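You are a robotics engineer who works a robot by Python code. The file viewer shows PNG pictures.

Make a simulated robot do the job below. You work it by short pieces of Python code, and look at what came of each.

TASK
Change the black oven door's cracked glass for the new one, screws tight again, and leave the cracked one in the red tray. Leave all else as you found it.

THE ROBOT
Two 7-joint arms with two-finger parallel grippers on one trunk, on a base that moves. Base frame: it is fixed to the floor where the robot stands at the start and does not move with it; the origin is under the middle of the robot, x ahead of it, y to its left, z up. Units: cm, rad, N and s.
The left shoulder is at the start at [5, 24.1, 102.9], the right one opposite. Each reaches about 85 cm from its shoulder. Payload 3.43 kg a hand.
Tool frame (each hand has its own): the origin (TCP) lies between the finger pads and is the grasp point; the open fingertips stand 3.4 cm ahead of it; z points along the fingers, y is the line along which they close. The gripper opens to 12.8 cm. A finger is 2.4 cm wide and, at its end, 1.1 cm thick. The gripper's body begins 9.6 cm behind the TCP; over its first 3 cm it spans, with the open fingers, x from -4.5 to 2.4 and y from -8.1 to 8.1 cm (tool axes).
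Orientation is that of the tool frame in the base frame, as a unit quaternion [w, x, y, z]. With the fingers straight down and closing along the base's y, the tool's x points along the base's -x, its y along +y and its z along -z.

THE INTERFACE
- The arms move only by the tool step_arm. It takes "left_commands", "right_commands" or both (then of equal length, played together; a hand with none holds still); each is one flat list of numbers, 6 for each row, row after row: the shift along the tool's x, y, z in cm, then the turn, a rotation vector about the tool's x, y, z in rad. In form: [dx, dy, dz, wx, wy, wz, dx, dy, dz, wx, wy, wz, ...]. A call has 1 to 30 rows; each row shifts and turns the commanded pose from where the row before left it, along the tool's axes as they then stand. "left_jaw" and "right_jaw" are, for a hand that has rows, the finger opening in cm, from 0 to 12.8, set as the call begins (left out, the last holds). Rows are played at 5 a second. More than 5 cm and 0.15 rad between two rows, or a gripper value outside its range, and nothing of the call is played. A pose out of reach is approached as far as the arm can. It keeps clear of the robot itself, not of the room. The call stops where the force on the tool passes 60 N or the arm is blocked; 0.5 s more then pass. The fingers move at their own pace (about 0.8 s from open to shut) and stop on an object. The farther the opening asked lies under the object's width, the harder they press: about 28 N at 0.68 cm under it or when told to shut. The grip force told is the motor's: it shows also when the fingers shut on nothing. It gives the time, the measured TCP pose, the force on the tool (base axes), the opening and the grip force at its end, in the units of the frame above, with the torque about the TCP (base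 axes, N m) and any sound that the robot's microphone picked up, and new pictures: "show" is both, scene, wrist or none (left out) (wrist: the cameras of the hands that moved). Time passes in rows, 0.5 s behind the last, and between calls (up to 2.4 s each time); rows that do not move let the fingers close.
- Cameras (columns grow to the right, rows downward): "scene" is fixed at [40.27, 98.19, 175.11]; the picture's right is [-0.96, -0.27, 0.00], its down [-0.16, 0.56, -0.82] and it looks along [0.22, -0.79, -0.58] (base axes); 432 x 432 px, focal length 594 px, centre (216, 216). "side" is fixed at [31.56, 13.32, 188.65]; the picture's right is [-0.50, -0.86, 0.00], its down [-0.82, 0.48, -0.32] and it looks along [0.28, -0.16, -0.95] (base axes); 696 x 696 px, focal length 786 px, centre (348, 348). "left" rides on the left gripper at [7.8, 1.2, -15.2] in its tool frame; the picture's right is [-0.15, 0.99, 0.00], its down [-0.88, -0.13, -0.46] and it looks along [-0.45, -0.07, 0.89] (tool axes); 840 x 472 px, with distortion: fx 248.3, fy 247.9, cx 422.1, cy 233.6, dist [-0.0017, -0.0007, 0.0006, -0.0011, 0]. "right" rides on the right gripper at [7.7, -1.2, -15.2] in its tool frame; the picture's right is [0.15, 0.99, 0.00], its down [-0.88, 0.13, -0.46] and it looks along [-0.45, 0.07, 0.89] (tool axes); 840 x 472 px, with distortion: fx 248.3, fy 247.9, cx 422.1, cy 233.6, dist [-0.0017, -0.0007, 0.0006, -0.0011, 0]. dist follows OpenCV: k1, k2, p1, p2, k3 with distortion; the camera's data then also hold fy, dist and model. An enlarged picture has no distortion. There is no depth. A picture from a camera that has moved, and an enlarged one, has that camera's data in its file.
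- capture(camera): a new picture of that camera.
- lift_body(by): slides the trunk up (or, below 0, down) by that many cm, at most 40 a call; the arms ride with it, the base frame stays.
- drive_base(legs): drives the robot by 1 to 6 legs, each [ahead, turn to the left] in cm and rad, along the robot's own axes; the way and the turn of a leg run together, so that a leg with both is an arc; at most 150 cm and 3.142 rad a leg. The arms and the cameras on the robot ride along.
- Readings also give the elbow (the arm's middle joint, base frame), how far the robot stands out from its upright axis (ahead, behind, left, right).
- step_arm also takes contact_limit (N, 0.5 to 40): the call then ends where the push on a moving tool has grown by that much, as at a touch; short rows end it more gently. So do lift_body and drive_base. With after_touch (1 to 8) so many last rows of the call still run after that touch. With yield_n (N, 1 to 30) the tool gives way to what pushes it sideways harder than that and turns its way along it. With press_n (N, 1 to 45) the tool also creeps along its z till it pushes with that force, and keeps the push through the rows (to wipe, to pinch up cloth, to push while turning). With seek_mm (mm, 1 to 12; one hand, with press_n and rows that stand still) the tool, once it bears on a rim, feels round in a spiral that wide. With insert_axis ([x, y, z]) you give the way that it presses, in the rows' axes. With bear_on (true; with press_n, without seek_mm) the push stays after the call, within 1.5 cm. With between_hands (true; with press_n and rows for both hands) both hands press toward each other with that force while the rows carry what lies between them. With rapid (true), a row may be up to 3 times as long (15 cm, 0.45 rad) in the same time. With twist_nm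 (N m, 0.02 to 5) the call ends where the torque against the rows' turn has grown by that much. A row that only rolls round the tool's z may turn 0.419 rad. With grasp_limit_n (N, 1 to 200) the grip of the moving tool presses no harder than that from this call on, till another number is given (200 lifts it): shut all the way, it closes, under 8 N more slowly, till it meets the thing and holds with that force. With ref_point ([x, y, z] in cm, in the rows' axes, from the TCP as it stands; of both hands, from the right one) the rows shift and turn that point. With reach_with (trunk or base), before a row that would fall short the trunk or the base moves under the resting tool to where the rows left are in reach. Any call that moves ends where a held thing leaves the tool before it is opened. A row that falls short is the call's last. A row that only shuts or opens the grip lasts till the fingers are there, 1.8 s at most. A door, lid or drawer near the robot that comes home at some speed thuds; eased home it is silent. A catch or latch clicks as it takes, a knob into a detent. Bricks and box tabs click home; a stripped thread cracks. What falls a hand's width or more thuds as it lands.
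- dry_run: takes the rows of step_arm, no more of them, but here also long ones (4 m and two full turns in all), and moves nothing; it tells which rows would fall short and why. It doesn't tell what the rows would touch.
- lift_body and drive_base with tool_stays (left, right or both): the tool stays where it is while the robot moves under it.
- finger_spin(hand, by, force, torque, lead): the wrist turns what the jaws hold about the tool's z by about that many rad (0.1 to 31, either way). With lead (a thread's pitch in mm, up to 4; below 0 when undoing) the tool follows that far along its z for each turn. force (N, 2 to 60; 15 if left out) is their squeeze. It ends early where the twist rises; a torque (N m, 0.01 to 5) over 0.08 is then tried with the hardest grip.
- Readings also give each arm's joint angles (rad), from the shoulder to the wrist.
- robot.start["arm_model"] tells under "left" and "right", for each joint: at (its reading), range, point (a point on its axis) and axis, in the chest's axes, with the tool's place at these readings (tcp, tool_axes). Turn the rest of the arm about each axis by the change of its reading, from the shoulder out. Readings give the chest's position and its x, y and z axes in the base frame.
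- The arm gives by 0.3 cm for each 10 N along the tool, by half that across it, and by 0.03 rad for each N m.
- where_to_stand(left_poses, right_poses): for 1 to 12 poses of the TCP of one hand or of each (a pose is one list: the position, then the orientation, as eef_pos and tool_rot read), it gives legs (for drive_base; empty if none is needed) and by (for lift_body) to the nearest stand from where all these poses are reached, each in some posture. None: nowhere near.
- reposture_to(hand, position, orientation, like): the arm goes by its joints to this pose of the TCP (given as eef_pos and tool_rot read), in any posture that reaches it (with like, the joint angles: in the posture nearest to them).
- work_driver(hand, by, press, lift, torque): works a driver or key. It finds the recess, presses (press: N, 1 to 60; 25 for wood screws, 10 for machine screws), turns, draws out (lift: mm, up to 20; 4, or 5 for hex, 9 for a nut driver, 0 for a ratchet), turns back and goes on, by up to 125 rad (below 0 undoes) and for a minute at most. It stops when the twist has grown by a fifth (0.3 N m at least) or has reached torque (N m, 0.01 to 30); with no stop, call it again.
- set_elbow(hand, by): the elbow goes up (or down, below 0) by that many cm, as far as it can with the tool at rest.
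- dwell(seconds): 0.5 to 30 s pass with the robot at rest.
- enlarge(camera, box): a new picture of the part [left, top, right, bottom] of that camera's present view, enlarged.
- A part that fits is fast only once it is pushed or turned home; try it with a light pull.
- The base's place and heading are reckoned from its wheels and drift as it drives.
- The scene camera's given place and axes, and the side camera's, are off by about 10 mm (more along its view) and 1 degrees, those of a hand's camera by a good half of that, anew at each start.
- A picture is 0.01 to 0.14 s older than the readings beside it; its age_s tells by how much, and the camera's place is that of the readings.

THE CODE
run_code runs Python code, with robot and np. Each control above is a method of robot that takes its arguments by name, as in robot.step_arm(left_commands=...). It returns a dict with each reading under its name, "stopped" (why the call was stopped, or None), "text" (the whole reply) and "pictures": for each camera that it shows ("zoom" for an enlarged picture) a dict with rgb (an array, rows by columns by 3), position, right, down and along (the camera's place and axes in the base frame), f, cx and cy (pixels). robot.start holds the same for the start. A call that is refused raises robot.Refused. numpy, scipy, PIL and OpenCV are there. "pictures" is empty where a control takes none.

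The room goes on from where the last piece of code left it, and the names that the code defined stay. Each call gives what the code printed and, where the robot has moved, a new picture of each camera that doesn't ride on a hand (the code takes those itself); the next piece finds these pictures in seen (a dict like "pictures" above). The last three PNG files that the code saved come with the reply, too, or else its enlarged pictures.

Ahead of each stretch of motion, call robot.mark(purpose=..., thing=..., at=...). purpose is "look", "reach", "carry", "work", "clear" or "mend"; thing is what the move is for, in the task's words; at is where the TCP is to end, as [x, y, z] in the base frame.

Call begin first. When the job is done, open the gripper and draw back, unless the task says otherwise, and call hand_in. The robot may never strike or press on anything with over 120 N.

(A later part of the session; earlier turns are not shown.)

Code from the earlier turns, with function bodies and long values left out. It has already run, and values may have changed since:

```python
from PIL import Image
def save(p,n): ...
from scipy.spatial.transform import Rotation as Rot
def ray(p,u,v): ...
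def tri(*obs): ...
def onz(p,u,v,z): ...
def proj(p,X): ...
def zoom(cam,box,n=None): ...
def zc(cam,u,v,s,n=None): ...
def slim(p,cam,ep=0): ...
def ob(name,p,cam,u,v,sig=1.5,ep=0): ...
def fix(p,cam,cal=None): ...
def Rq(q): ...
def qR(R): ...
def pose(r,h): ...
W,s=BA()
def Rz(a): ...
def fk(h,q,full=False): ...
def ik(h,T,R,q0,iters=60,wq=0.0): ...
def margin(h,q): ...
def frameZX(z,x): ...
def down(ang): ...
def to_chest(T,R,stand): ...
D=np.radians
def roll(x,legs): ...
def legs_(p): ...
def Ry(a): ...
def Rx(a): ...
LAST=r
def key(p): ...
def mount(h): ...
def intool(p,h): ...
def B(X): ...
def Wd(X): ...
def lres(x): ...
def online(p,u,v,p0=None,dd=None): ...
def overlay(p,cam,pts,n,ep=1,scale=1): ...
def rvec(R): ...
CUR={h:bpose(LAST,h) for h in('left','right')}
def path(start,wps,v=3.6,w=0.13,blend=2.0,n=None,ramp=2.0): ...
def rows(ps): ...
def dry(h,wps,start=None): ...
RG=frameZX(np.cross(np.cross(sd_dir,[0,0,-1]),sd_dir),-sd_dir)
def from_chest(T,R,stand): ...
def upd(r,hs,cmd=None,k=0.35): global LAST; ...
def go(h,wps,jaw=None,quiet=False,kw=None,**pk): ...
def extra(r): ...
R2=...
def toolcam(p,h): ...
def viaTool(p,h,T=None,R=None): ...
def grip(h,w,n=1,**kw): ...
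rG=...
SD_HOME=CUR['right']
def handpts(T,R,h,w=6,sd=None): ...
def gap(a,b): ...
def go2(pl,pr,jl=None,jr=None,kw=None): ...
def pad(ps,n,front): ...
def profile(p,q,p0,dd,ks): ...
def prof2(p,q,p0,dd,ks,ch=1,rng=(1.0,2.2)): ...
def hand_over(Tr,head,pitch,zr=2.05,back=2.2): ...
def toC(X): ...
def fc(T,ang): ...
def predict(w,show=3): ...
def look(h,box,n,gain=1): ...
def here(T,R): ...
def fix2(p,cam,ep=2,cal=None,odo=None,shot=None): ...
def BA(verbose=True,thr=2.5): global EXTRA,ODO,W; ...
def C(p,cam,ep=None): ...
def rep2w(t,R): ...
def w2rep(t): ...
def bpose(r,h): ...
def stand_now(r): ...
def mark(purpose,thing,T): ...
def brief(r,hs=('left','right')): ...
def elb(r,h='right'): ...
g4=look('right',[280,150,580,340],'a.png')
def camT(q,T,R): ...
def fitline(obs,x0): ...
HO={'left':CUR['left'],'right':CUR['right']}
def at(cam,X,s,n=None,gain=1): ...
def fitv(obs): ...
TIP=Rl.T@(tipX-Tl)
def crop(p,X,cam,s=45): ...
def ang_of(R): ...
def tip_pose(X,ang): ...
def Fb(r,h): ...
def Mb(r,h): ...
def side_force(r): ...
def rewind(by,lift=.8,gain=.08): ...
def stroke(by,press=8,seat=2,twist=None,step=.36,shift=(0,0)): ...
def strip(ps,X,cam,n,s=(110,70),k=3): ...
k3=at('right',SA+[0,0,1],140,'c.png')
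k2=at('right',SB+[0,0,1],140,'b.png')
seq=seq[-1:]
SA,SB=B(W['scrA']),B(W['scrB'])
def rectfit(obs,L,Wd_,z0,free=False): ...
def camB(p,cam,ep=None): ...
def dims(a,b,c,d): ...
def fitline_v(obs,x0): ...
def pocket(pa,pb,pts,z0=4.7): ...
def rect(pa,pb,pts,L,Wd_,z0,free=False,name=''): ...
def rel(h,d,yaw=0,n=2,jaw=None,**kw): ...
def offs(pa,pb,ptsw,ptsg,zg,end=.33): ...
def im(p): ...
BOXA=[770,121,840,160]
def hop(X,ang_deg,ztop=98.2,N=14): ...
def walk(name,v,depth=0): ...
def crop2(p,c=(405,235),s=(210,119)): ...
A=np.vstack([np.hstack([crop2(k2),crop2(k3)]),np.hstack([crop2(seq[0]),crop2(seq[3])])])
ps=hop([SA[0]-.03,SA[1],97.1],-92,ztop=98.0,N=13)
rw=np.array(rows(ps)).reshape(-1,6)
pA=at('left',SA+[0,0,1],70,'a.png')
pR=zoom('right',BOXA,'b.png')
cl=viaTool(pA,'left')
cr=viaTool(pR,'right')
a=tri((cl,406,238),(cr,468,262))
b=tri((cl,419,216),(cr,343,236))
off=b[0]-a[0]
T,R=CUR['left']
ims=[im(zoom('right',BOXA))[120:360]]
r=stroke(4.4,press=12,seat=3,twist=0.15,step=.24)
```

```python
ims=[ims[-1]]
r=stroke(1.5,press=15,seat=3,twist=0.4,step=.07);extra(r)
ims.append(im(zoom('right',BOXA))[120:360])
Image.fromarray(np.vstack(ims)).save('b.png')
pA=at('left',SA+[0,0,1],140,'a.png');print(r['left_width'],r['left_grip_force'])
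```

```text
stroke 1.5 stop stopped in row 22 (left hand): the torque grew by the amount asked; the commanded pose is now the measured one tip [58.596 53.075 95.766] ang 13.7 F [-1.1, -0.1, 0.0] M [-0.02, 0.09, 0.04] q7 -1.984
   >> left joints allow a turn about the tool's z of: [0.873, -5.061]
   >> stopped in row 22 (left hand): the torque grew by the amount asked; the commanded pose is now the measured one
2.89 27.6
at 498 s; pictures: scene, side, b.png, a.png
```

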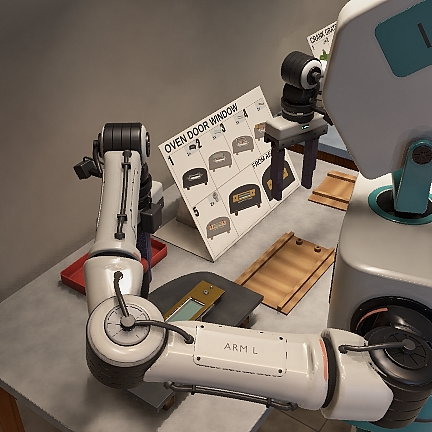

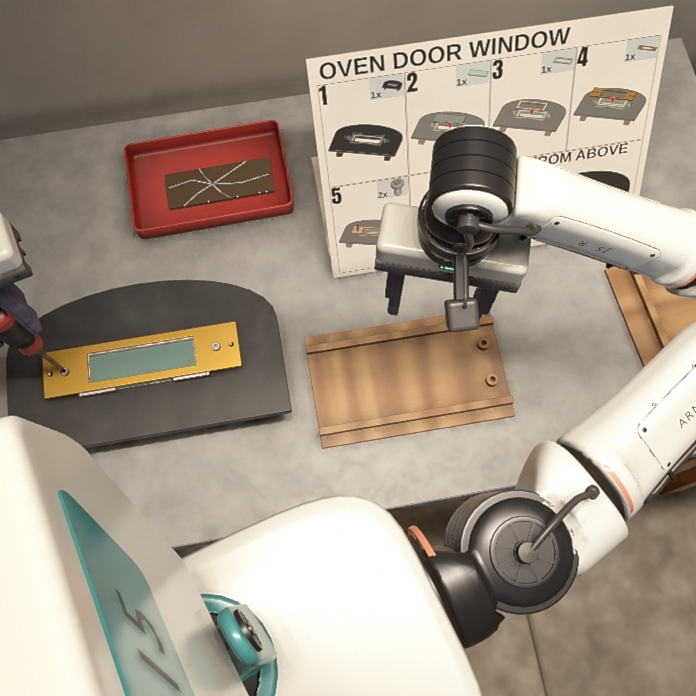

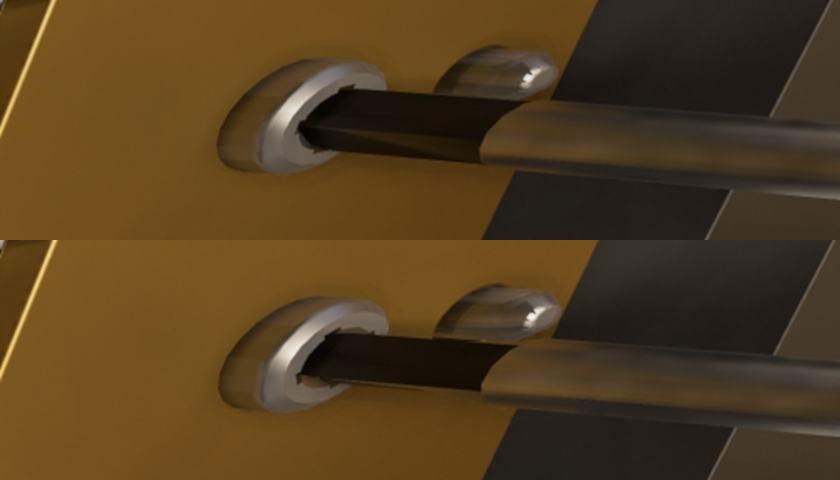

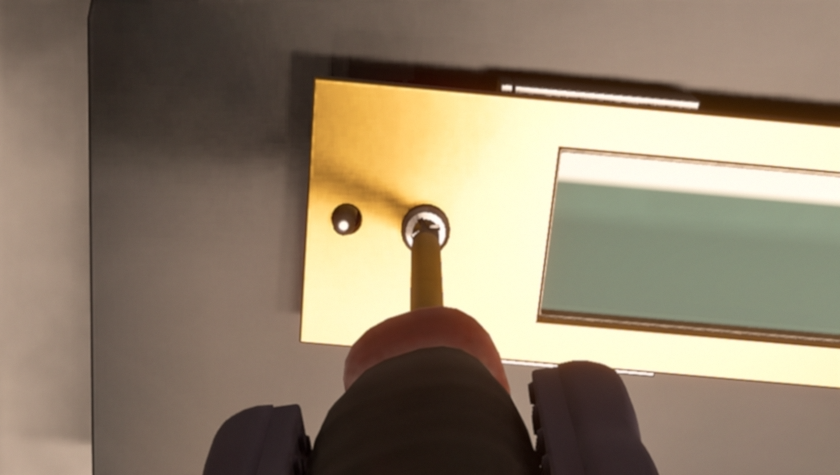

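```python
import linecache
SN=stand_now(LAST); print(SN)
qLn=np.array(LAST['left_joint angles']);qRn=np.array(LAST['right_joint angles']);print(qLn,qRn)
print([j['range'] for j in robot.start['arm_model']['left']['joints']] if 'joints' in robot.start['arm_model']['left'] else robot.start['arm_model']['left'])
TLh,RLh=HO['left'];TRh,RRh=HO['right']
print('right in left frame',RLh.T@(TRh-TLh),RLh.T@RRh)
for sh in ([0,0,0],[-3,11,-2],[-6,9,-2],[-8,2,-2],[0,12,-2]):
  for yaw in (0,25):
    M=Rz(D(yaw))
    for flip in (0,np.pi):
        T=TLh+sh;R=M@RLh@Rz(flip)
        q,e=ik('left',*to_chest(T,R,SN),qLn if flip else qLn*[1,1,1,1,1,1,-.5]);print(sh,yaw,round(flip),'L',round(e,2),q.round(2))
    q,e=ik('right',*to_chest(TLh+sh+M@(TRh-TLh),M@RRh,SN),qRn);print('        R',round(e,2),q.round(2))
q,e=ik('right',*to_chest(np.array([41.6,46.7,91.5]),RG,SN),qRn*[1,1,1,1,1,1,1.6]);print('lay',round(e,2),q.round(2))
```

```text
(np.float64(16.446651539488762), np.float64(32.15625020042309), np.float64(0.2788262803081607), np.float64(121.65))
[ 1.752  0.394 -1.319  1.545  1.735 -1.887 -1.984] [ 1.698  1.361 -1.152  2.272 -1.176  1.95  -1.517]
{'at': [-0.26651, 2.47278, 0.83287, 1.61705, 2.48046, -1.80223, 0.67701], 'range': [[-1.15192, 2.96706], [-0.40143, 2.56563], [-2.56563, 2.56563], [0.03491, 2.51327], [-2.86234, 2.86234], [-2.00713, 2.00713], [-3.00197, 3.00197]], 'point': [[5.0, 17.68, 0.0], [5.0, 24.12, 0.0], [6.92, 29.88, 7.04], [12.94, 42.17, 23.99], [20.72, 37.52, 27.74], [36.21, 25.1, 32.43], [36.22, 25.1, 26.93]], 'axis': [[0.0, -1.0, 0.0], [0.9647, 0.0, -0.2633], [-0.2066, -0.62, -0.7569], [0.6039, 0.5279, -0.5972], [-0.7595, 0.6085, -0.23], [-0.6252, -0.7804, -0.0003], [-0.0008, 0.0002, 1.0]], 'slides': [False, False, False, False, False, False, False], 'tcp': [36.23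, 25.1, 8.83], 'tool_axes': [[-1.0, -0.0016, -0.0008], [-0.0016, 1.0, -0.0002], [0.0008, -0.0002, -1.0]]}
right in left frame [-0.064 -2.18   1.694] [[-0.031 -1.     0.001]
 [ 0.021 -0.     1.   ]
 [-0.999  0.031  0.021]]
[0, 0, 0] 0 0 L 0.0 [ 1.36  0.89 -1.16  2.31  1.23 -0.99  2.04]
[0, 0, 0] 0 3 L 0.0 [ 1.35  0.88 -1.15  2.31  1.23 -0.99 -1.11]
        R 0.0 [ 1.59  0.38 -1.26  1.4  -1.07  1.58 -1.01]
[0, 0, 0] 25 0 L 0.0 [ 1.54  0.69 -1.34  2.44  0.84 -1.37  2.77]
[0, 0, 0] 25 3 L 0.01 [ 1.55  0.69 -1.36  2.44  0.84 -1.37 -0.36]
        R 0.0 [ 1.63  0.14 -1.27  1.   -1.05  1.88 -1.5 ]
[-3, 11, -2] 0 0 L 0.0 [ 1.18  1.31 -1.05  2.31  1.61 -0.8   1.53]
[-3, 11, -2] 0 3 L 0.0 [ 1.18  1.31 -1.05  2.31  1.61 -0.8  -1.61]
        R 0.0 [ 1.59  0.07 -1.29  1.16 -1.16  1.5  -0.98]
[-3, 11, -2] 25 0 L 2.26 [ 1.38  1.19 -1.22  2.47  1.03 -1.04  2.39]
[-3, 11, -2] 25 3 L 2.27 [ 1.38  1.19 -1.23  2.47  1.03 -1.04 -0.76]
        R 0.0 [ 1.66 -0.26 -1.3   0.53 -1.12  1.84 -1.61]
[-6, 9, -2] 0 0 L 0.0 [ 1.18  1.36 -1.05  2.44  1.54 -0.79  1.65]
[-6, 9, -2] 0 3 L 0.0 [ 1.18  1.36 -1.04  2.44  1.54 -0.79 -1.49]
        R 0.0 [ 1.58  0.16 -1.3   1.37 -1.15  1.45 -0.87]
[-6, 9, -2] 25 0 L 6.2 [ 1.49  1.16 -1.28  2.47  1.12 -1.07  2.4 ]
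[-6, 9, -2] 25 3 L 6.21 [ 1.49  1.16 -1.28  2.47  1.12 -1.07 -0.74]
        R 0.0 [ 1.61 -0.09 -1.29  0.92 -1.08  1.75 -1.41]
[-8, 2, -2] 0 0 L 3.87 [ 1.35  1.13 -1.19  2.47  1.37 -0.89  1.95]
[-8, 2, -2] 0 3 L 3.88 [ 1.35  1.12 -1.18  2.47  1.37 -0.89 -1.19]
        R 0.0 [ 1.57  0.39 -1.29  1.68 -1.11  1.42 -0.79]
[-8, 2, -2] 25 0 L 8.87 [ 1.72  0.76 -1.44  2.47  1.05 -1.31  2.8 ]
[-8, 2, -2] 25 3 L 8.88 [ 1.73  0.76 -1.45  2.47  1.05 -1.3  -0.34]
        R 0.0 [ 1.57  0.18 -1.29  1.35 -1.03  1.69 -1.26]
[0, 12, -2] 0 0 L 0.0 [ 1.19  1.23 -1.05  2.2   1.63 -0.83  1.47]
[0, 12, -2] 0 3 L 0.0 [ 1.19  1.23 -1.05  2.2   1.62 -0.83 -1.67]
        R 0.0 [ 1.6  -0.01 -1.28  0.95 -1.16  1.55 -1.1 ]
[0, 12, -2] 25 0 L 0.0 [ 1.32  1.16 -1.19  2.43  0.97 -1.04  2.37]
[0, 12, -2] 25 3 L 0.0 [ 1.32  1.16 -1.19  2.43  0.97 -1.04 -0.77]
        R 2.01 [ 1.65 -0.36 -1.06  0.3  -1.4   1.91 -1.74]
lay 0.0 [ 1.4  -0.04 -1.65  1.82 -1.72  1.58 -2.56]
at 498 s; pictures: none, as the robot has not moved
```

```python
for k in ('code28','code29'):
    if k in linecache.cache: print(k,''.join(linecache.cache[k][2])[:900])
a=Image.fromarray(im(R2));b=Image.fromarray(im(rG));print(a.size,b.size)
A=Image.new('RGB',(1680,1230));A.paste(a.crop((280,30,580,330)).resize((840,840),Image.BICUBIC),(0,0));A.paste(b,(840,0));A.paste(Image.fromarray(im(g4)),(840,700));A.save('cmp.png')
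h=zoom('left',[290,150,570,400],'a.png')
```

```text
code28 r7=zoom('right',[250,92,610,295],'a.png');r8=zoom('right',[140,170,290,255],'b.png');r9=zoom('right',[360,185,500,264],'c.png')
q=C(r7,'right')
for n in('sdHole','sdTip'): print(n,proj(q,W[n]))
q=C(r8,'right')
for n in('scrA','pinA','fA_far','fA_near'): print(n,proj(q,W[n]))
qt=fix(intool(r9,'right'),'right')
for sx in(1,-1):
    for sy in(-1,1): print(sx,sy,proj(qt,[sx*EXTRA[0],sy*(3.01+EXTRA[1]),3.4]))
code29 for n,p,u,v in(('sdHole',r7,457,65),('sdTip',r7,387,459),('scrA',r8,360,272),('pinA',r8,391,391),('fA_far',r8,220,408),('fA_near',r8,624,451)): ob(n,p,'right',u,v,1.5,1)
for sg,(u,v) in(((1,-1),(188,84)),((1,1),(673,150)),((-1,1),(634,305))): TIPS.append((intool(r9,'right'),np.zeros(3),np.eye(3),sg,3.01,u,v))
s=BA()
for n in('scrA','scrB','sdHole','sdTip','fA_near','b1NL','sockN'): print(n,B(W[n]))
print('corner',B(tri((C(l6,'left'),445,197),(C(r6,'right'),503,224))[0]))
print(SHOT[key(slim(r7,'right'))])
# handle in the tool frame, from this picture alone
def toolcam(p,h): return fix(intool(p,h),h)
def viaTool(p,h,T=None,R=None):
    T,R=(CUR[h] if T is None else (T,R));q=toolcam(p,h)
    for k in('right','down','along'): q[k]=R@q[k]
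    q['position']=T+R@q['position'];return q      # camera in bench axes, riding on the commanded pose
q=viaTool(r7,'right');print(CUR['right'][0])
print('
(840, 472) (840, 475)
at 498 s; pictures: cmp.png, a.png
```

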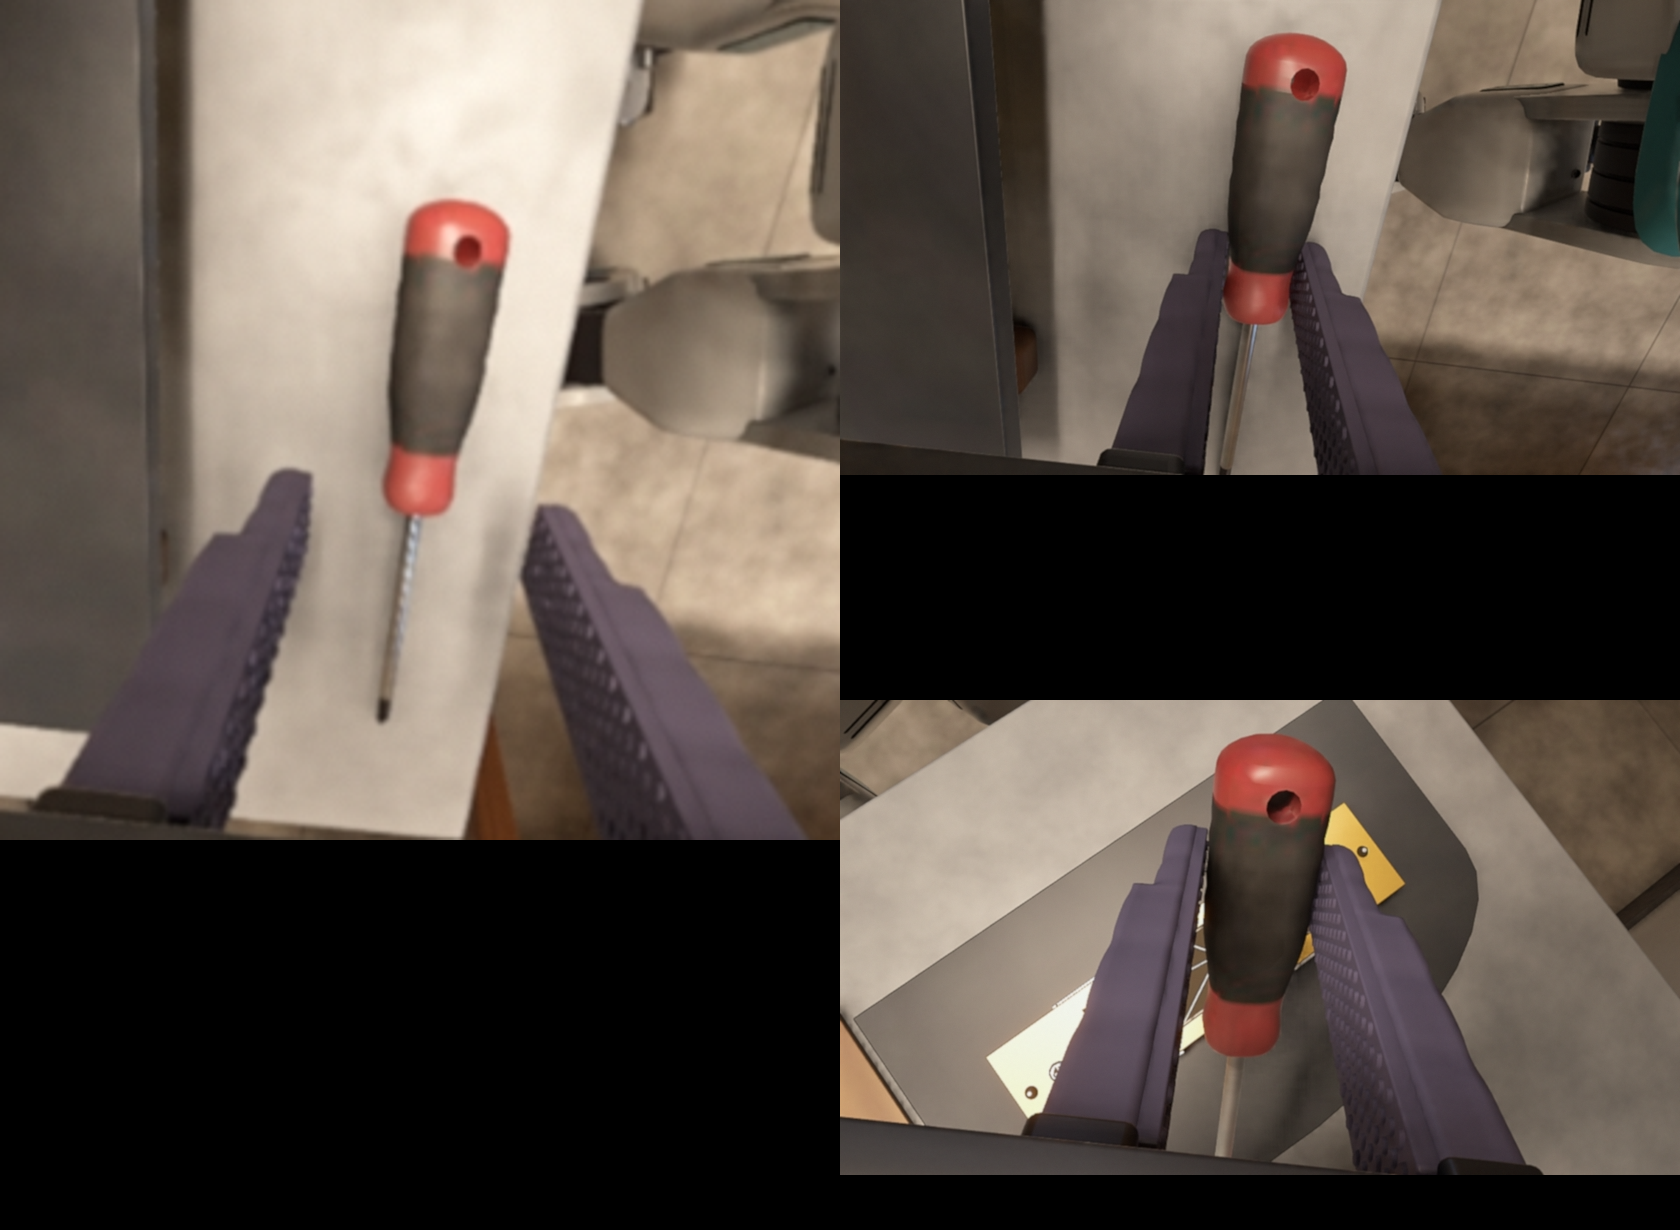

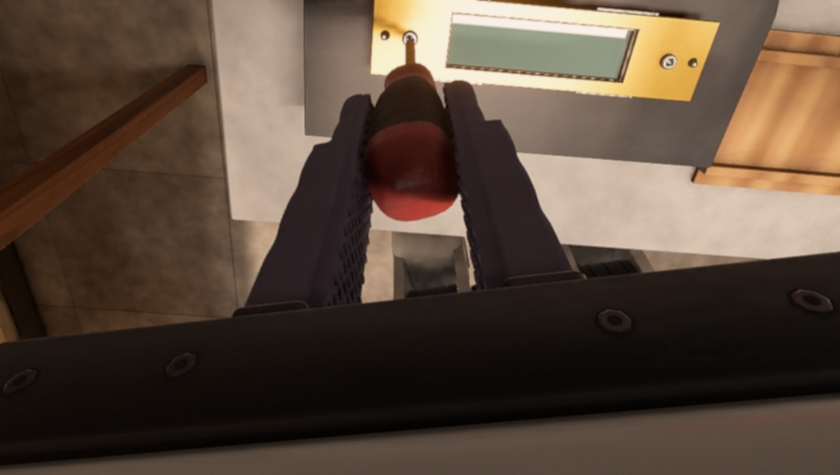

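```python
def enh(p,box,size=(700,1150)):
    a=np.array(Image.fromarray(im(p)).crop(box).resize(size,Image.BICUBIC)).astype(float)
    a=(a/255)**.6*255;return np.clip(a,0,255).astype('uint8')
A=np.hstack([enh(rG,(370,20,530,283)),enh(g4,(355,20,520,310))]);Image.fromarray(A).save('cmp.png')
```

```text
at 498 s; pictures: cmp.png
```

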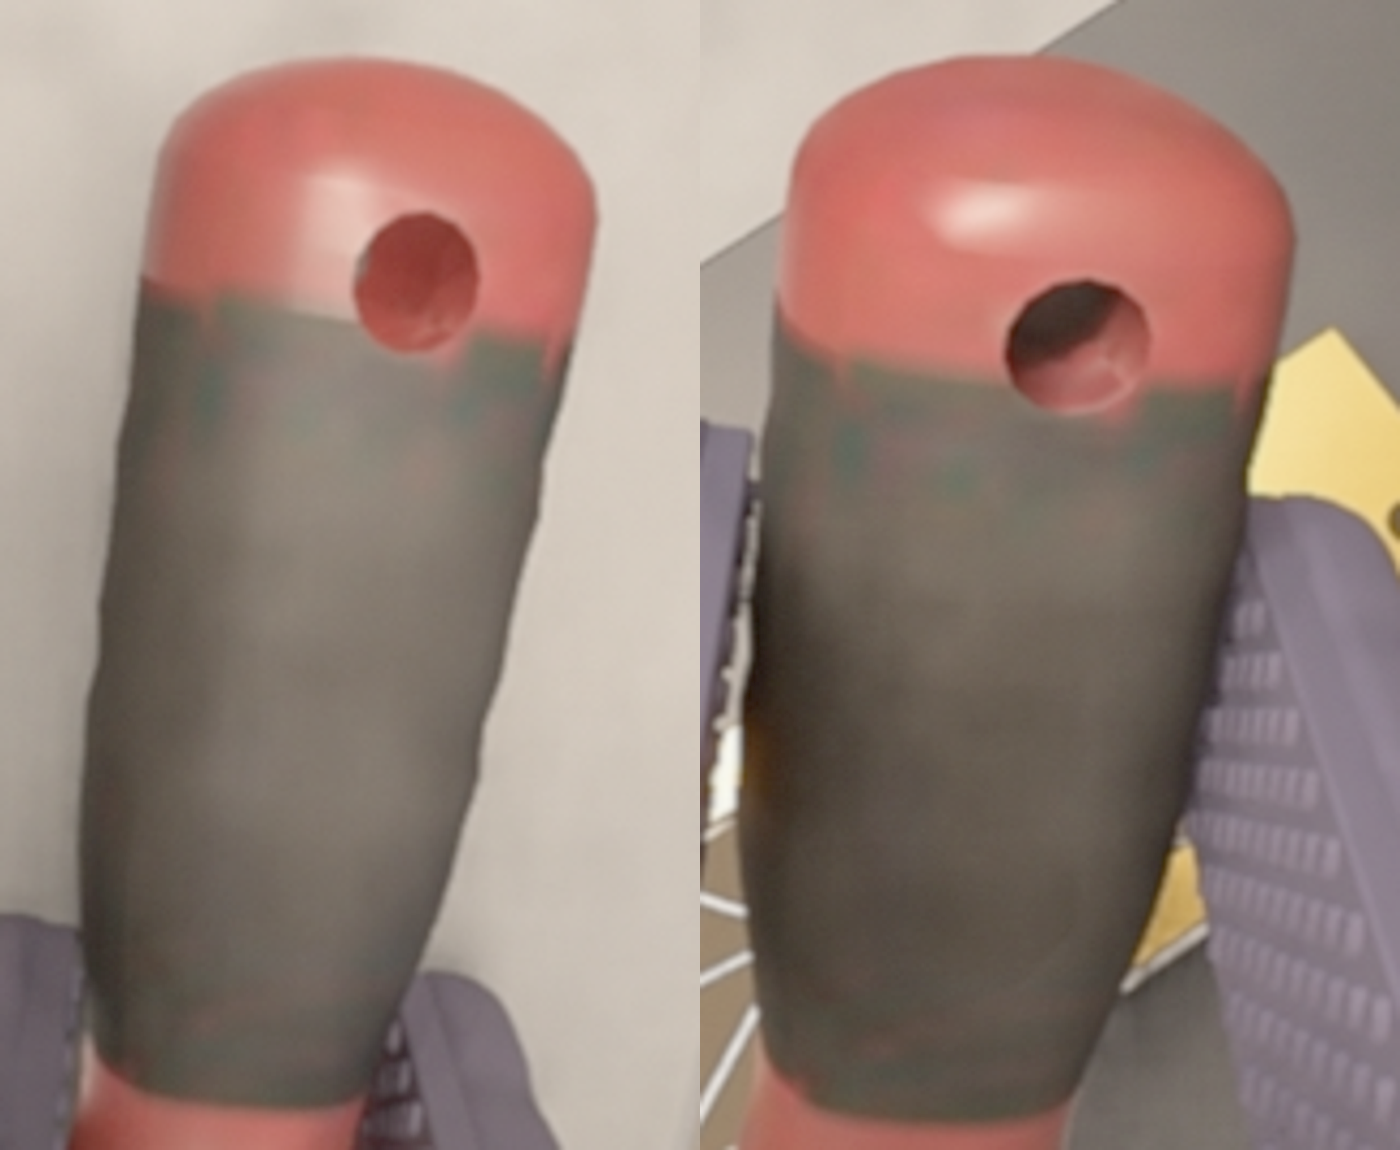

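```python
sh=np.array([-2,11,-1.]);TL2=TLh+sh;RL2=RLh
zL=RL2[:,2];axv=np.cross([0,0,-1],zL);tilt=np.arcsin(np.linalg.norm(axv));axv/=np.linalg.norm(axv)
a1=ang_of(Rot.from_rotvec(-axv*tilt).as_matrix()@RL2)%(2*np.pi)
T0,R0=CUR['left'];a0=ang_of(R0);print(np.degrees([a0,a1,tilt]))
pl=[(T0,R0),(T0+[0,0,.9],R0),(T0+[0,0,2.3],down(a0))];T1=pl[-1][0]
N=19;wt=np.ones(N);wt[[0,-1]]=.3;wt[[1,-2]]=.65;wt[[2,-3]]=.9;S=np.cumsum(wt)/wt.sum()
for s_ in S:
    T=T1+(TL2-T1)*[s_,s_,s_**2];pl.append((T,Rot.from_rotvec(axv*tilt*s_).as_matrix()@down(a0+(a1-a0)*s_)))
print('tip z',np.round([(T+R@TIP)[2] for T,R in pl],1))
# right hand: same pose relative to the left as at the first handover, square to the driver
RR2=frameZX(RL2[:,1],-RL2[:,2]);TR2=TL2+RL2@np.array([-.04,-2.05,1.66]);PRE=(TR2-7.5*RR2[:,2],RR2)
pr=path(CUR['right'],[(np.array([60,36,119.]),Rot.from_rotvec(rvec(RR2@CUR['right'][1].T)*.65).as_matrix()@CUR['right'][1]),(TR2-11*RR2[:,2],RR2),(*PRE,1.8)],v=3.4)
n=max(len(pl)+2,len(pr)+4);pl=pad(pl,n,False);pr=pad(pr,n,True);print(n)
print(np.round([gap(handpts(*a,'left',2.9,'axial'),handpts(*b,'right',6)) for a,b in zip(pl,pr)],1))
print(np.abs(np.array(rows(pl)).reshape(-1,6)).max(0),np.abs(np.array(rows(pr)).reshape(-1,6)).max(0))
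print(robot.dry_run(left_commands=rows(pl),right_commands=rows(pr))['text'])
```

```text
[ 13.727 227.93   53.921]
tip z [ 95.8  96.7  98.1  98.1  98.1  98.1  98.2  98.2  98.3  98.5  98.6  98.8  99.   99.2  99.4  99.6  99.9 100.1 100.3 100.6 100.7 100.8]
24
[24.3 24.3 24.3 24.6 25.3 26.4 28.  29.  28.8 28.1 26.6 23.7 20.4 17.2 14.3 11.6  9.1  6.9  5.3  4.7  4.6  3.8  2.8  2.5]
[0.481 0.524 1.4   0.056 0.056 0.224] [1.698 3.195 1.536 0.011 0.048 0.028]
every row is in reach
at 498 s; pictures: scene, side
```

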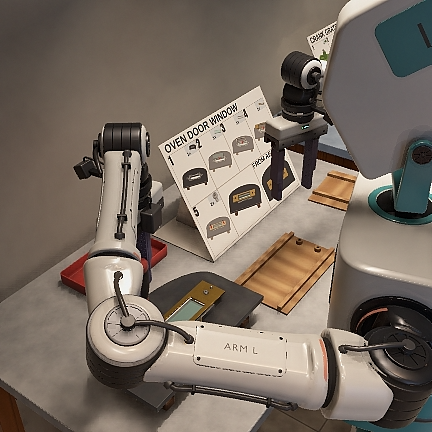

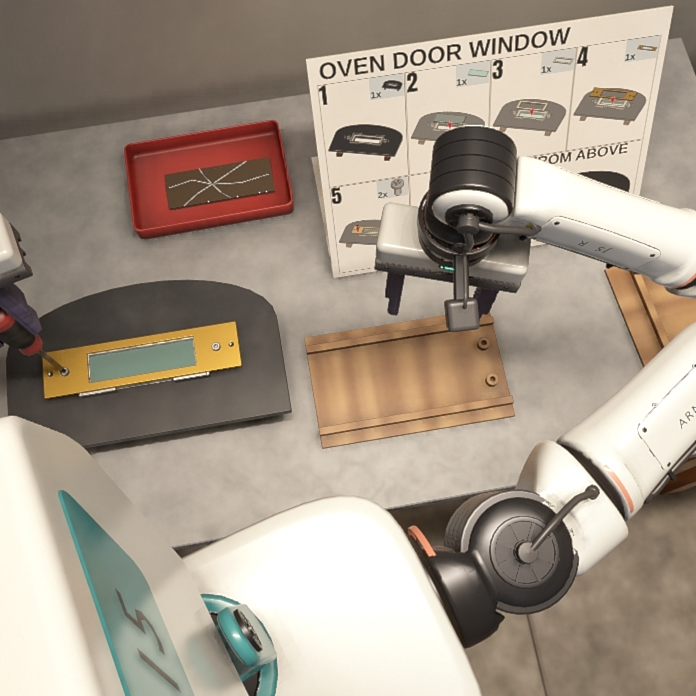

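```python
mark('carry','screwdriver',TL2)
r=go2(pl,pr,jr=6.2,kw=dict(rapid=True))
h2=look('right',[260,60,600,290],'a.png');h1=look('left',[270,110,590,320],'b.png')
```

```text
t 502.6 stopped: None
  left [ 54.706  57.522 111.22 ] z [ 0.613 -0.525 -0.591] x [-0.664 -0.747 -0.025] F [-0.3, 0.0, -0.2] M [0.09, 0.01, 0.01] w 2.89 g 27.8 q [1.595, 1.307, -1.459, 2.285, 1.67, -0.73, 1.532]
  right [ 59.974  52.979 118.16 ] z [-0.43   0.41  -0.804] x [-0.614  0.52   0.593] F [0.3, -1.1, 0.2] M [-0.01, 0.03, 0.02] w 6.19 g 0.1 q [1.738, 0.101, -1.292, 0.993, -1.005, 1.628, -1.115]
   >> left joints allow a turn about the tool's z of: [4.538, -1.396]
   >> right joints allow a turn about the tool's z of: [4.712, -1.92]
at 503 s; pictures: scene, side, a.png, b.png
```

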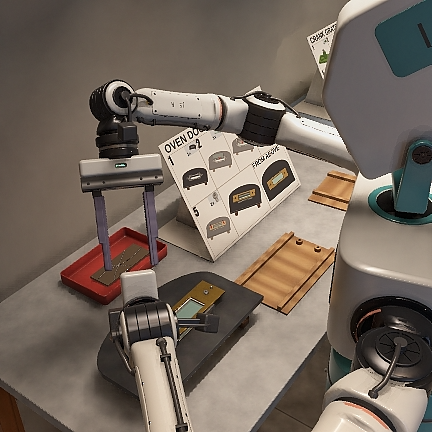

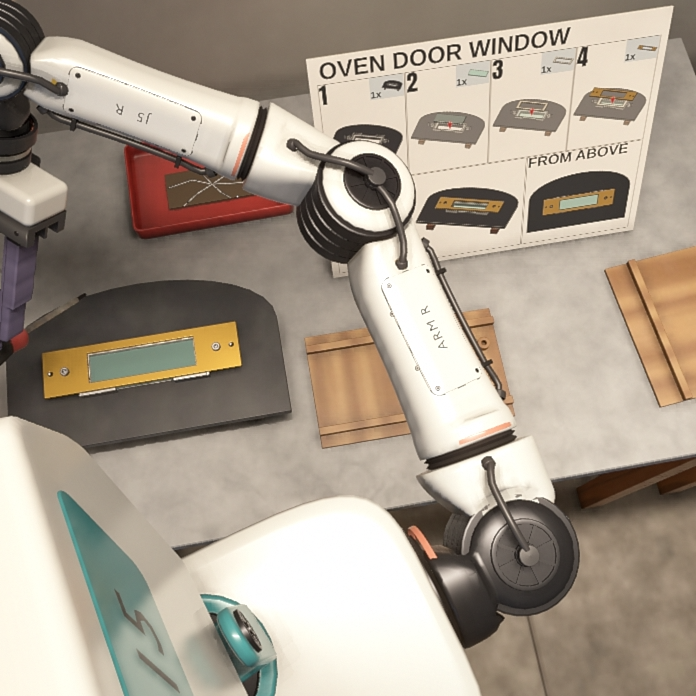

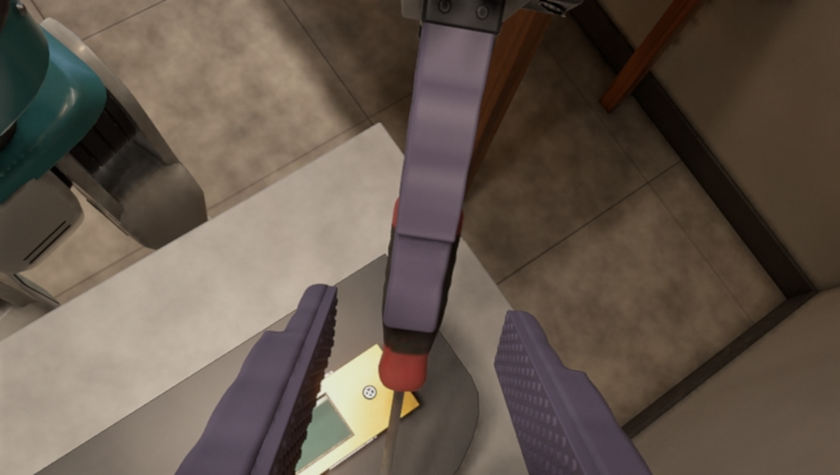

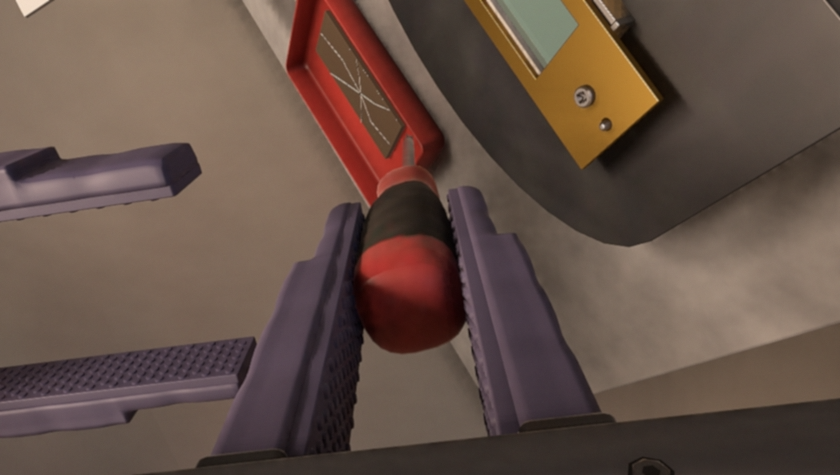

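```python
q=toolcam(h2,'right');Tr,Rr=CUR['right'];Tl,Rl=CUR['left']
for x_ in(1.15,-1.15):
    X=Rr.T@(Tl+Rl@[x_,-2.5,3.4]-Tr);print('pred',X,proj(q,X))
zc=(Rr.T@(Tl-Tr))[2];print('axis z',zc,Rr.T@(Tl-Tr))
print('finger end',[onz(q,u,v,zc-2.5)[:2] for u,v in((385,326),(434,332))])
print('handle sides',[onz(q,u,v,zc)[:2] for u,v in((386,260),(456,268),(380,372),(427,377))],'shaft',onz(q,386,474,zc))
ql=toolcam(h1,'left')
for sx in(1,-1):
  for sy in(1,-1):
    X=Rl.T@(Tr+Rr@[sx*1.15,sy*3.1,3.4]-Tl);print(sx,sy,X,proj(ql,X))
```

```text
pred [-1.798 -1.278  7.102] [383.607 325.801]
pred [-1.802  1.022  7.102] [433.061 332.389]
axis z 9.60657170310491 [ 1.597 -0.123  9.607]
finger end [array([-1.801, -1.214]), array([-1.778,  1.062])]
handle sides [array([ 0.537, -1.556]), array([0.622, 1.85 ]), array([-5.623, -1.115]), array([-5.564,  1.432])] shaft [-12.522   0.068   9.607]
1 1 [-3.222 -6.207  0.45 ] [242.826 371.753]
1 -1 [ 2.978 -6.205  0.46 ] [183.242 200.312]
-1 1 [-3.226 -6.204  2.75 ] [258.698 334.915]
-1 -1 [ 2.974 -6.202  2.76 ] [208.207 176.996]
at 503 s; pictures: none, as the robot has not moved
```

```python
Tr,Rr=CUR['right'];T=Tr+Rr@np.array([0,.1,7.55])
mark('reach','screwdriver',T)
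r=go('right',[(T,Rr)],v=2,kw=dict(contact_limit=4))
if not r['stopped']:
    r=grip('right',0,grasp_limit_n=20);brief(r,['left'])
h2=look('right',[280,130,580,320],'a.png');h1=look('left',[270,110,590,320],'b.png')
```

```text
t 506.1 stopped: None
  right [ 56.61   56.126 112.13 ] z [-0.43   0.41  -0.804] x [-0.614  0.52   0.593] F [0.1, -0.4, -0.3] M [0.01, -0.01, -0.01] w 6.19 g 0.1 q [1.637, 0.073, -1.34, 1.121, -1.07, 1.475, -1.056]
   err [-0.179 -0.017  0.153] rows 6
   >> right joints allow a turn about the tool's z of: [4.712, -1.92]
t 508.4 stopped: None
  right [ 56.632  56.124 112.09 ] z [-0.43   0.408 -0.805] x [-0.614  0.521  0.593] F [-0.3, -0.9, 0.4] M [0.0, 0.0, 0.04] w 3.28 g 16.1 q [1.637, 0.072, -1.34, 1.119, -1.07, 1.477, -1.058]
   >> right joints allow a turn about the tool's z of: [4.712, -1.92]
t 508.4 stopped: None
  left [ 54.725  57.53  111.21 ] z [ 0.613 -0.525 -0.591] x [-0.664 -0.747 -0.025] F [-0.1, 0.4, -0.7] M [0.01, 0.02, -0.01] w 2.89 g 27.6 q [1.595, 1.307, -1.459, 2.285, 1.67, -0.73, 1.532]
at 508 s; pictures: scene, side, a.png, b.png
```

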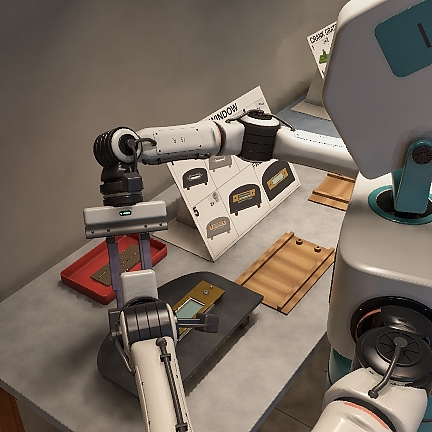

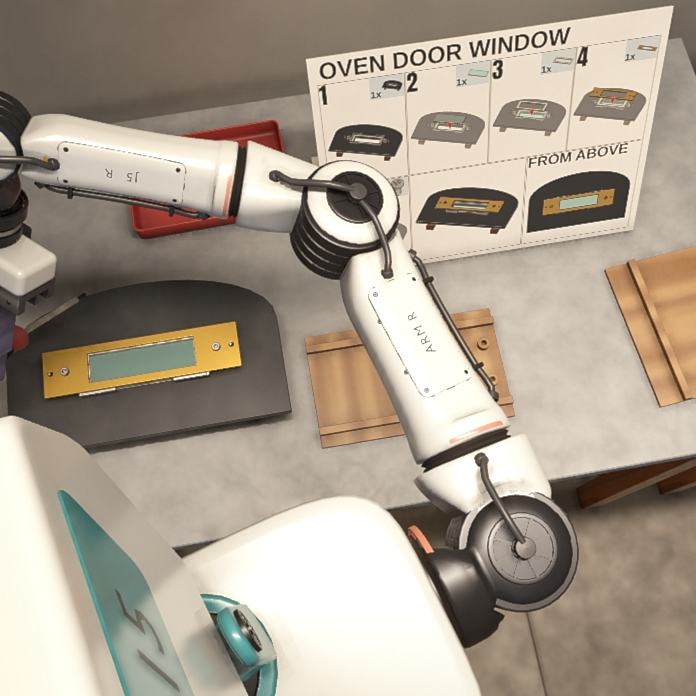

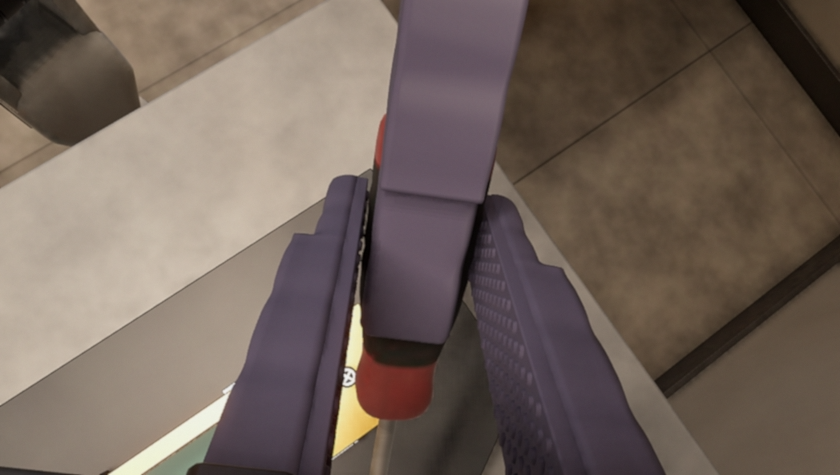

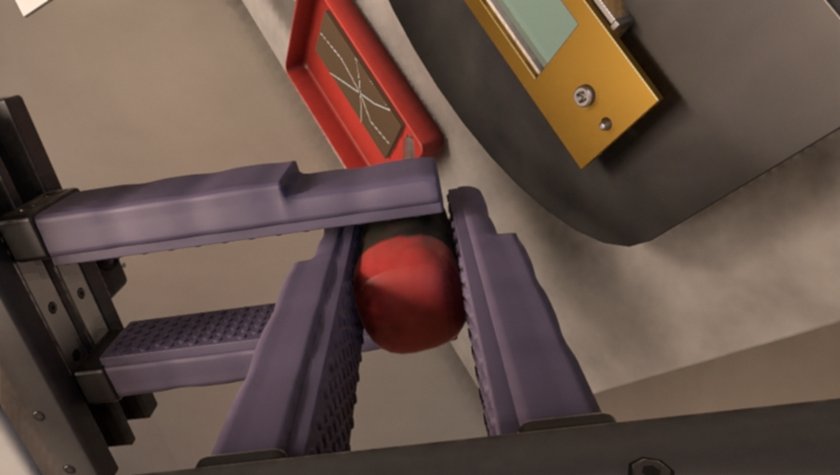

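```python
Tl,Rl=CUR['left'];Tr,Rr=CUR['right']
LEND=(np.array([52,80,119.]),Rl)
pl=[CUR['left']]*3+path(CUR['left'],[(Tl-8.5*Rl[:,2],Rl,1.6),LEND],v=3.4)
print(len(pl),robot.dry_run(left_commands=rows(pl))['text'])
print(np.round([Rr.T@(T+R@[0,-3.1,3.4]-Tr) for T,R in pl[3:11]],1))
TS=np.array([41.35,46.65,89.3])-2.15*RG[:,2];print('TS',TS,SD_HOME)
mid=(np.array([50,48,106.]),Rot.from_rotvec(rvec(RG@Rr.T)*.55).as_matrix()@Rr)
pr=path(CUR['right'],[mid,(TS+[.8,0,10],RG),(TS+[0,0,3],RG,1.6)],v=3.0,w=.135)
print(len(pr),robot.dry_run(right_commands=rows(pr))['text'])
print('tip',np.round([T+R@[-16.2,0,2.15] for T,R in pr],1))
print('cam',np.round([T+R@[11,-1.2,-16] for T,R in pr[::2]],1))
print(np.round([gap(handpts(*LEND,'left',5.2),handpts(*b,'right',3.3,'side')) for b in pr],1))
print([ (n,B(W[n]).round(1)) for n in W if n.startswith(('door','sd','tab','cor'))])
```

```text
16 every row is in reach
[[-1.9 -0.2 -1. ]
 [-1.4 -0.2 -1. ]
 [ 0.  -0.2 -1. ]
 [ 2.  -0.2 -1. ]
 [ 4.  -0.2 -1. ]
 [ 6.   0.2 -0.9]
 [ 7.8  1.8 -0.5]
 [ 9.5  4.4  0.2]]
TS [41.35  46.766 91.447] (array([41.265, 50.787, 91.651]), array([[-0.002, -1.   ,  0.   ],
       [-0.998,  0.002, -0.056],
       [ 0.056, -0.   , -0.998]]))
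25 every row is in reach
tip [[ 65.7  48.5 100.7]
 [ 65.9  48.7 100.6]
 [ 66.3  49.1 100.4]
 [ 66.7  49.7 100.1]
 [ 66.9  50.5  99.9]
 [ 66.9  51.4  99.7]
 [ 66.7  52.3  99.6]
 [ 66.2  53.3  99.5]
 [ 65.5  54.2  99.4]
 [ 64.5  55.2  99.4]
 [ 63.3  56.1  99.3]
 [ 61.8  57.1  99.3]
 [ 60.   58.3  99.3]
 [ 57.9  59.5  99.3]
 [ 55.6  60.5  99.3]
 [ 53.1  61.4  99.2]
 [ 50.5  62.1  99.1]
 [ 47.8  62.6  98.9]
 [ 45.   62.8  98.7]
 [ 42.9  62.8  98. ]
 [ 42.   62.8  96.7]
 [ 41.8  62.8  94.9]
 [ 41.6  62.8  93.1]
 [ 41.5  62.8  91.9]
 [ 41.4  62.8  91.4]]
cam [[ 56.   54.5 131.4]
 [ 54.9  53.3 130.8]
 [ 52.7  50.7 129.4]
 [ 50.8  47.9 127.9]
 [ 49.2  45.1 126.3]
 [ 48.   42.2 124.7]
 [ 46.7  40.1 123.1]
 [ 45.5  38.8 121.6]
 [ 44.5  37.8 120.1]
 [ 43.7  36.9 118.7]
 [ 43.1  36.6 116.3]
 [ 42.7  36.6 112.7]
 [ 42.5  36.6 111. ]]
[14.7 15.2 16.5 17.3 16.8 16.3 16.1 16.  16.2 16.7 17.3 18.  18.6 19.5 20.6 21.  21.4 22.  22.9 23.7 23.9 23.8 23.9 24.  24. ]
[('doorNR', array([49.7, 26.9, 93.7])), ('sdHole', array([41.1, 43.8, 91.2])), ('sdTip', array([41.4, 62.8, 88.6])), ('sdBlack', array([41.4, 61.2, 88.9]))]
at 508 s; pictures: scene, side
```

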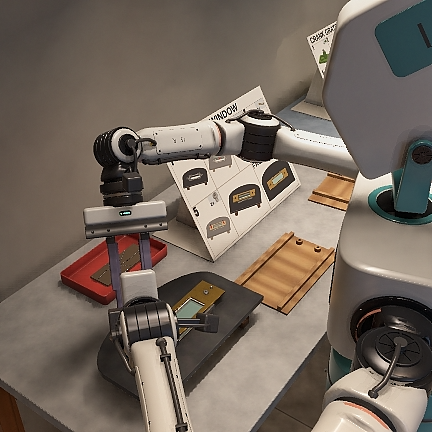

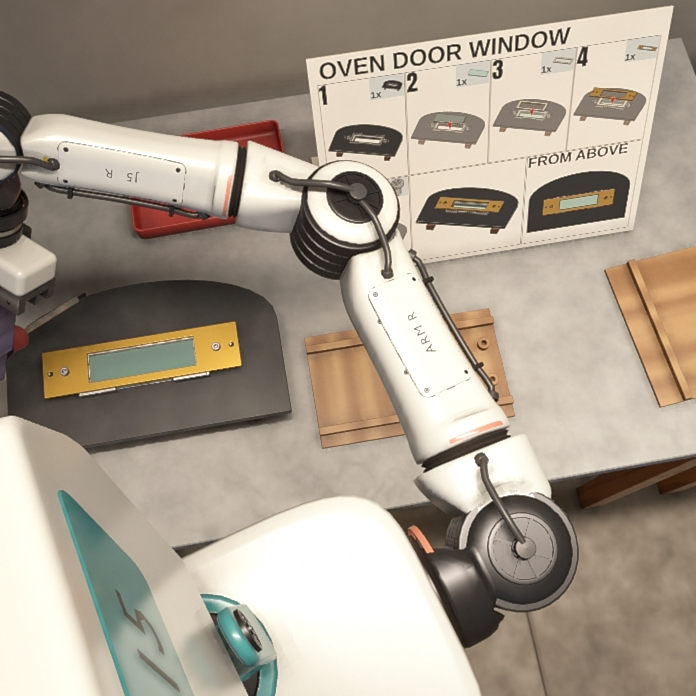

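```python
mark('clear','screwdriver',LEND[0])
pl=[CUR['left']]+pl
r=robot.step_arm(left_commands=rows(pl),left_jaw=5.4);upd(r,['left'],{'left':pl[-1]});brief(r);extra(r);elb(r,'left')
h2=look('right',[280,150,580,340],'a.png')
zb=zoom('right',[620,250,840,374]) if False else None
```

```text
t 512.5 stopped: None
  left [ 51.98  80.06 118.97] z [ 0.612 -0.526 -0.59 ] x [-0.666 -0.746 -0.026] F [-0.1, 0.5, 0.1] M [-0.02, -0.03, 0.01] w 5.36 g 0.0 q [1.618, 1.511, -1.262, 1.676, 2.281, -1.25, 0.735]
  right [ 56.755  56.193 112.12 ] z [-0.43   0.408 -0.805] x [-0.614  0.521  0.593] F [0.5, -0.2, -0.5] M [0.05, 0.05, 0.01] w 3.28 g 17.0 q [1.637, 0.073, -1.34, 1.119, -1.07, 1.475, -1.058]
   >> left joints allow a turn about the tool's z of: [3.665, -2.269]
elbow [ 10.145  87.337 122.26 ]
at 512 s; pictures: scene, side, a.png
```

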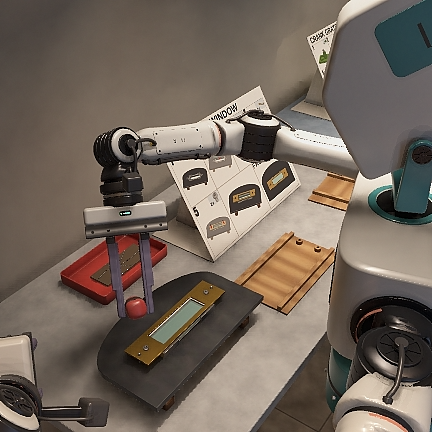

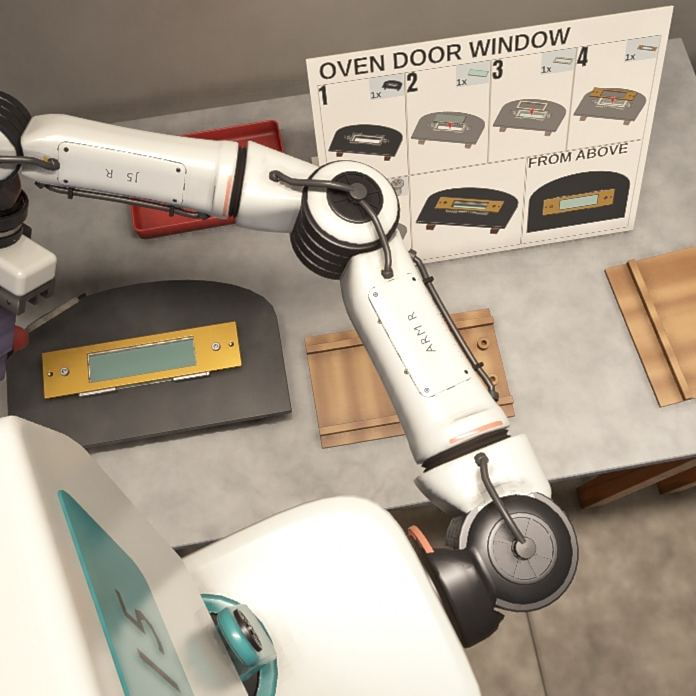

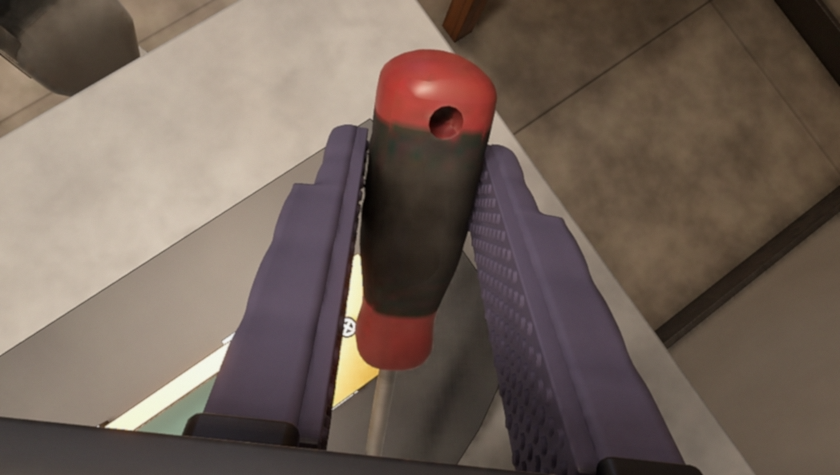

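```python
TS=TS+[0,-.3,0]
mark('carry','screwdriver',TS)
r=go('right',[mid,(TS+[.8,0,10],RG),(TS+[0,0,2.5],RG,1.6)],v=3.0,w=.135)
h3=look('right',[250,92,610,340],'a.png')
s3=at('scene',np.array([41.3,52,90.]),130,'b.png')
```

```text
t 517.8 stopped: None
  right [41.343 46.371 93.99 ] z [-0.002 -0.057 -0.998] x [-0.002 -0.998  0.057] F [-0.2, 0.0, -0.1] M [-0.02, 0.03, -0.01] w 3.28 g 16.9 q [1.48, -0.035, -1.63, 1.855, -1.639, 1.587, -2.538]
   err [-0.008 -0.095  0.043] rows 24
   >> right joints allow a turn about the tool's z of: [5.585, -0.349]
at 518 s; pictures: scene, side, a.png, b.png
```

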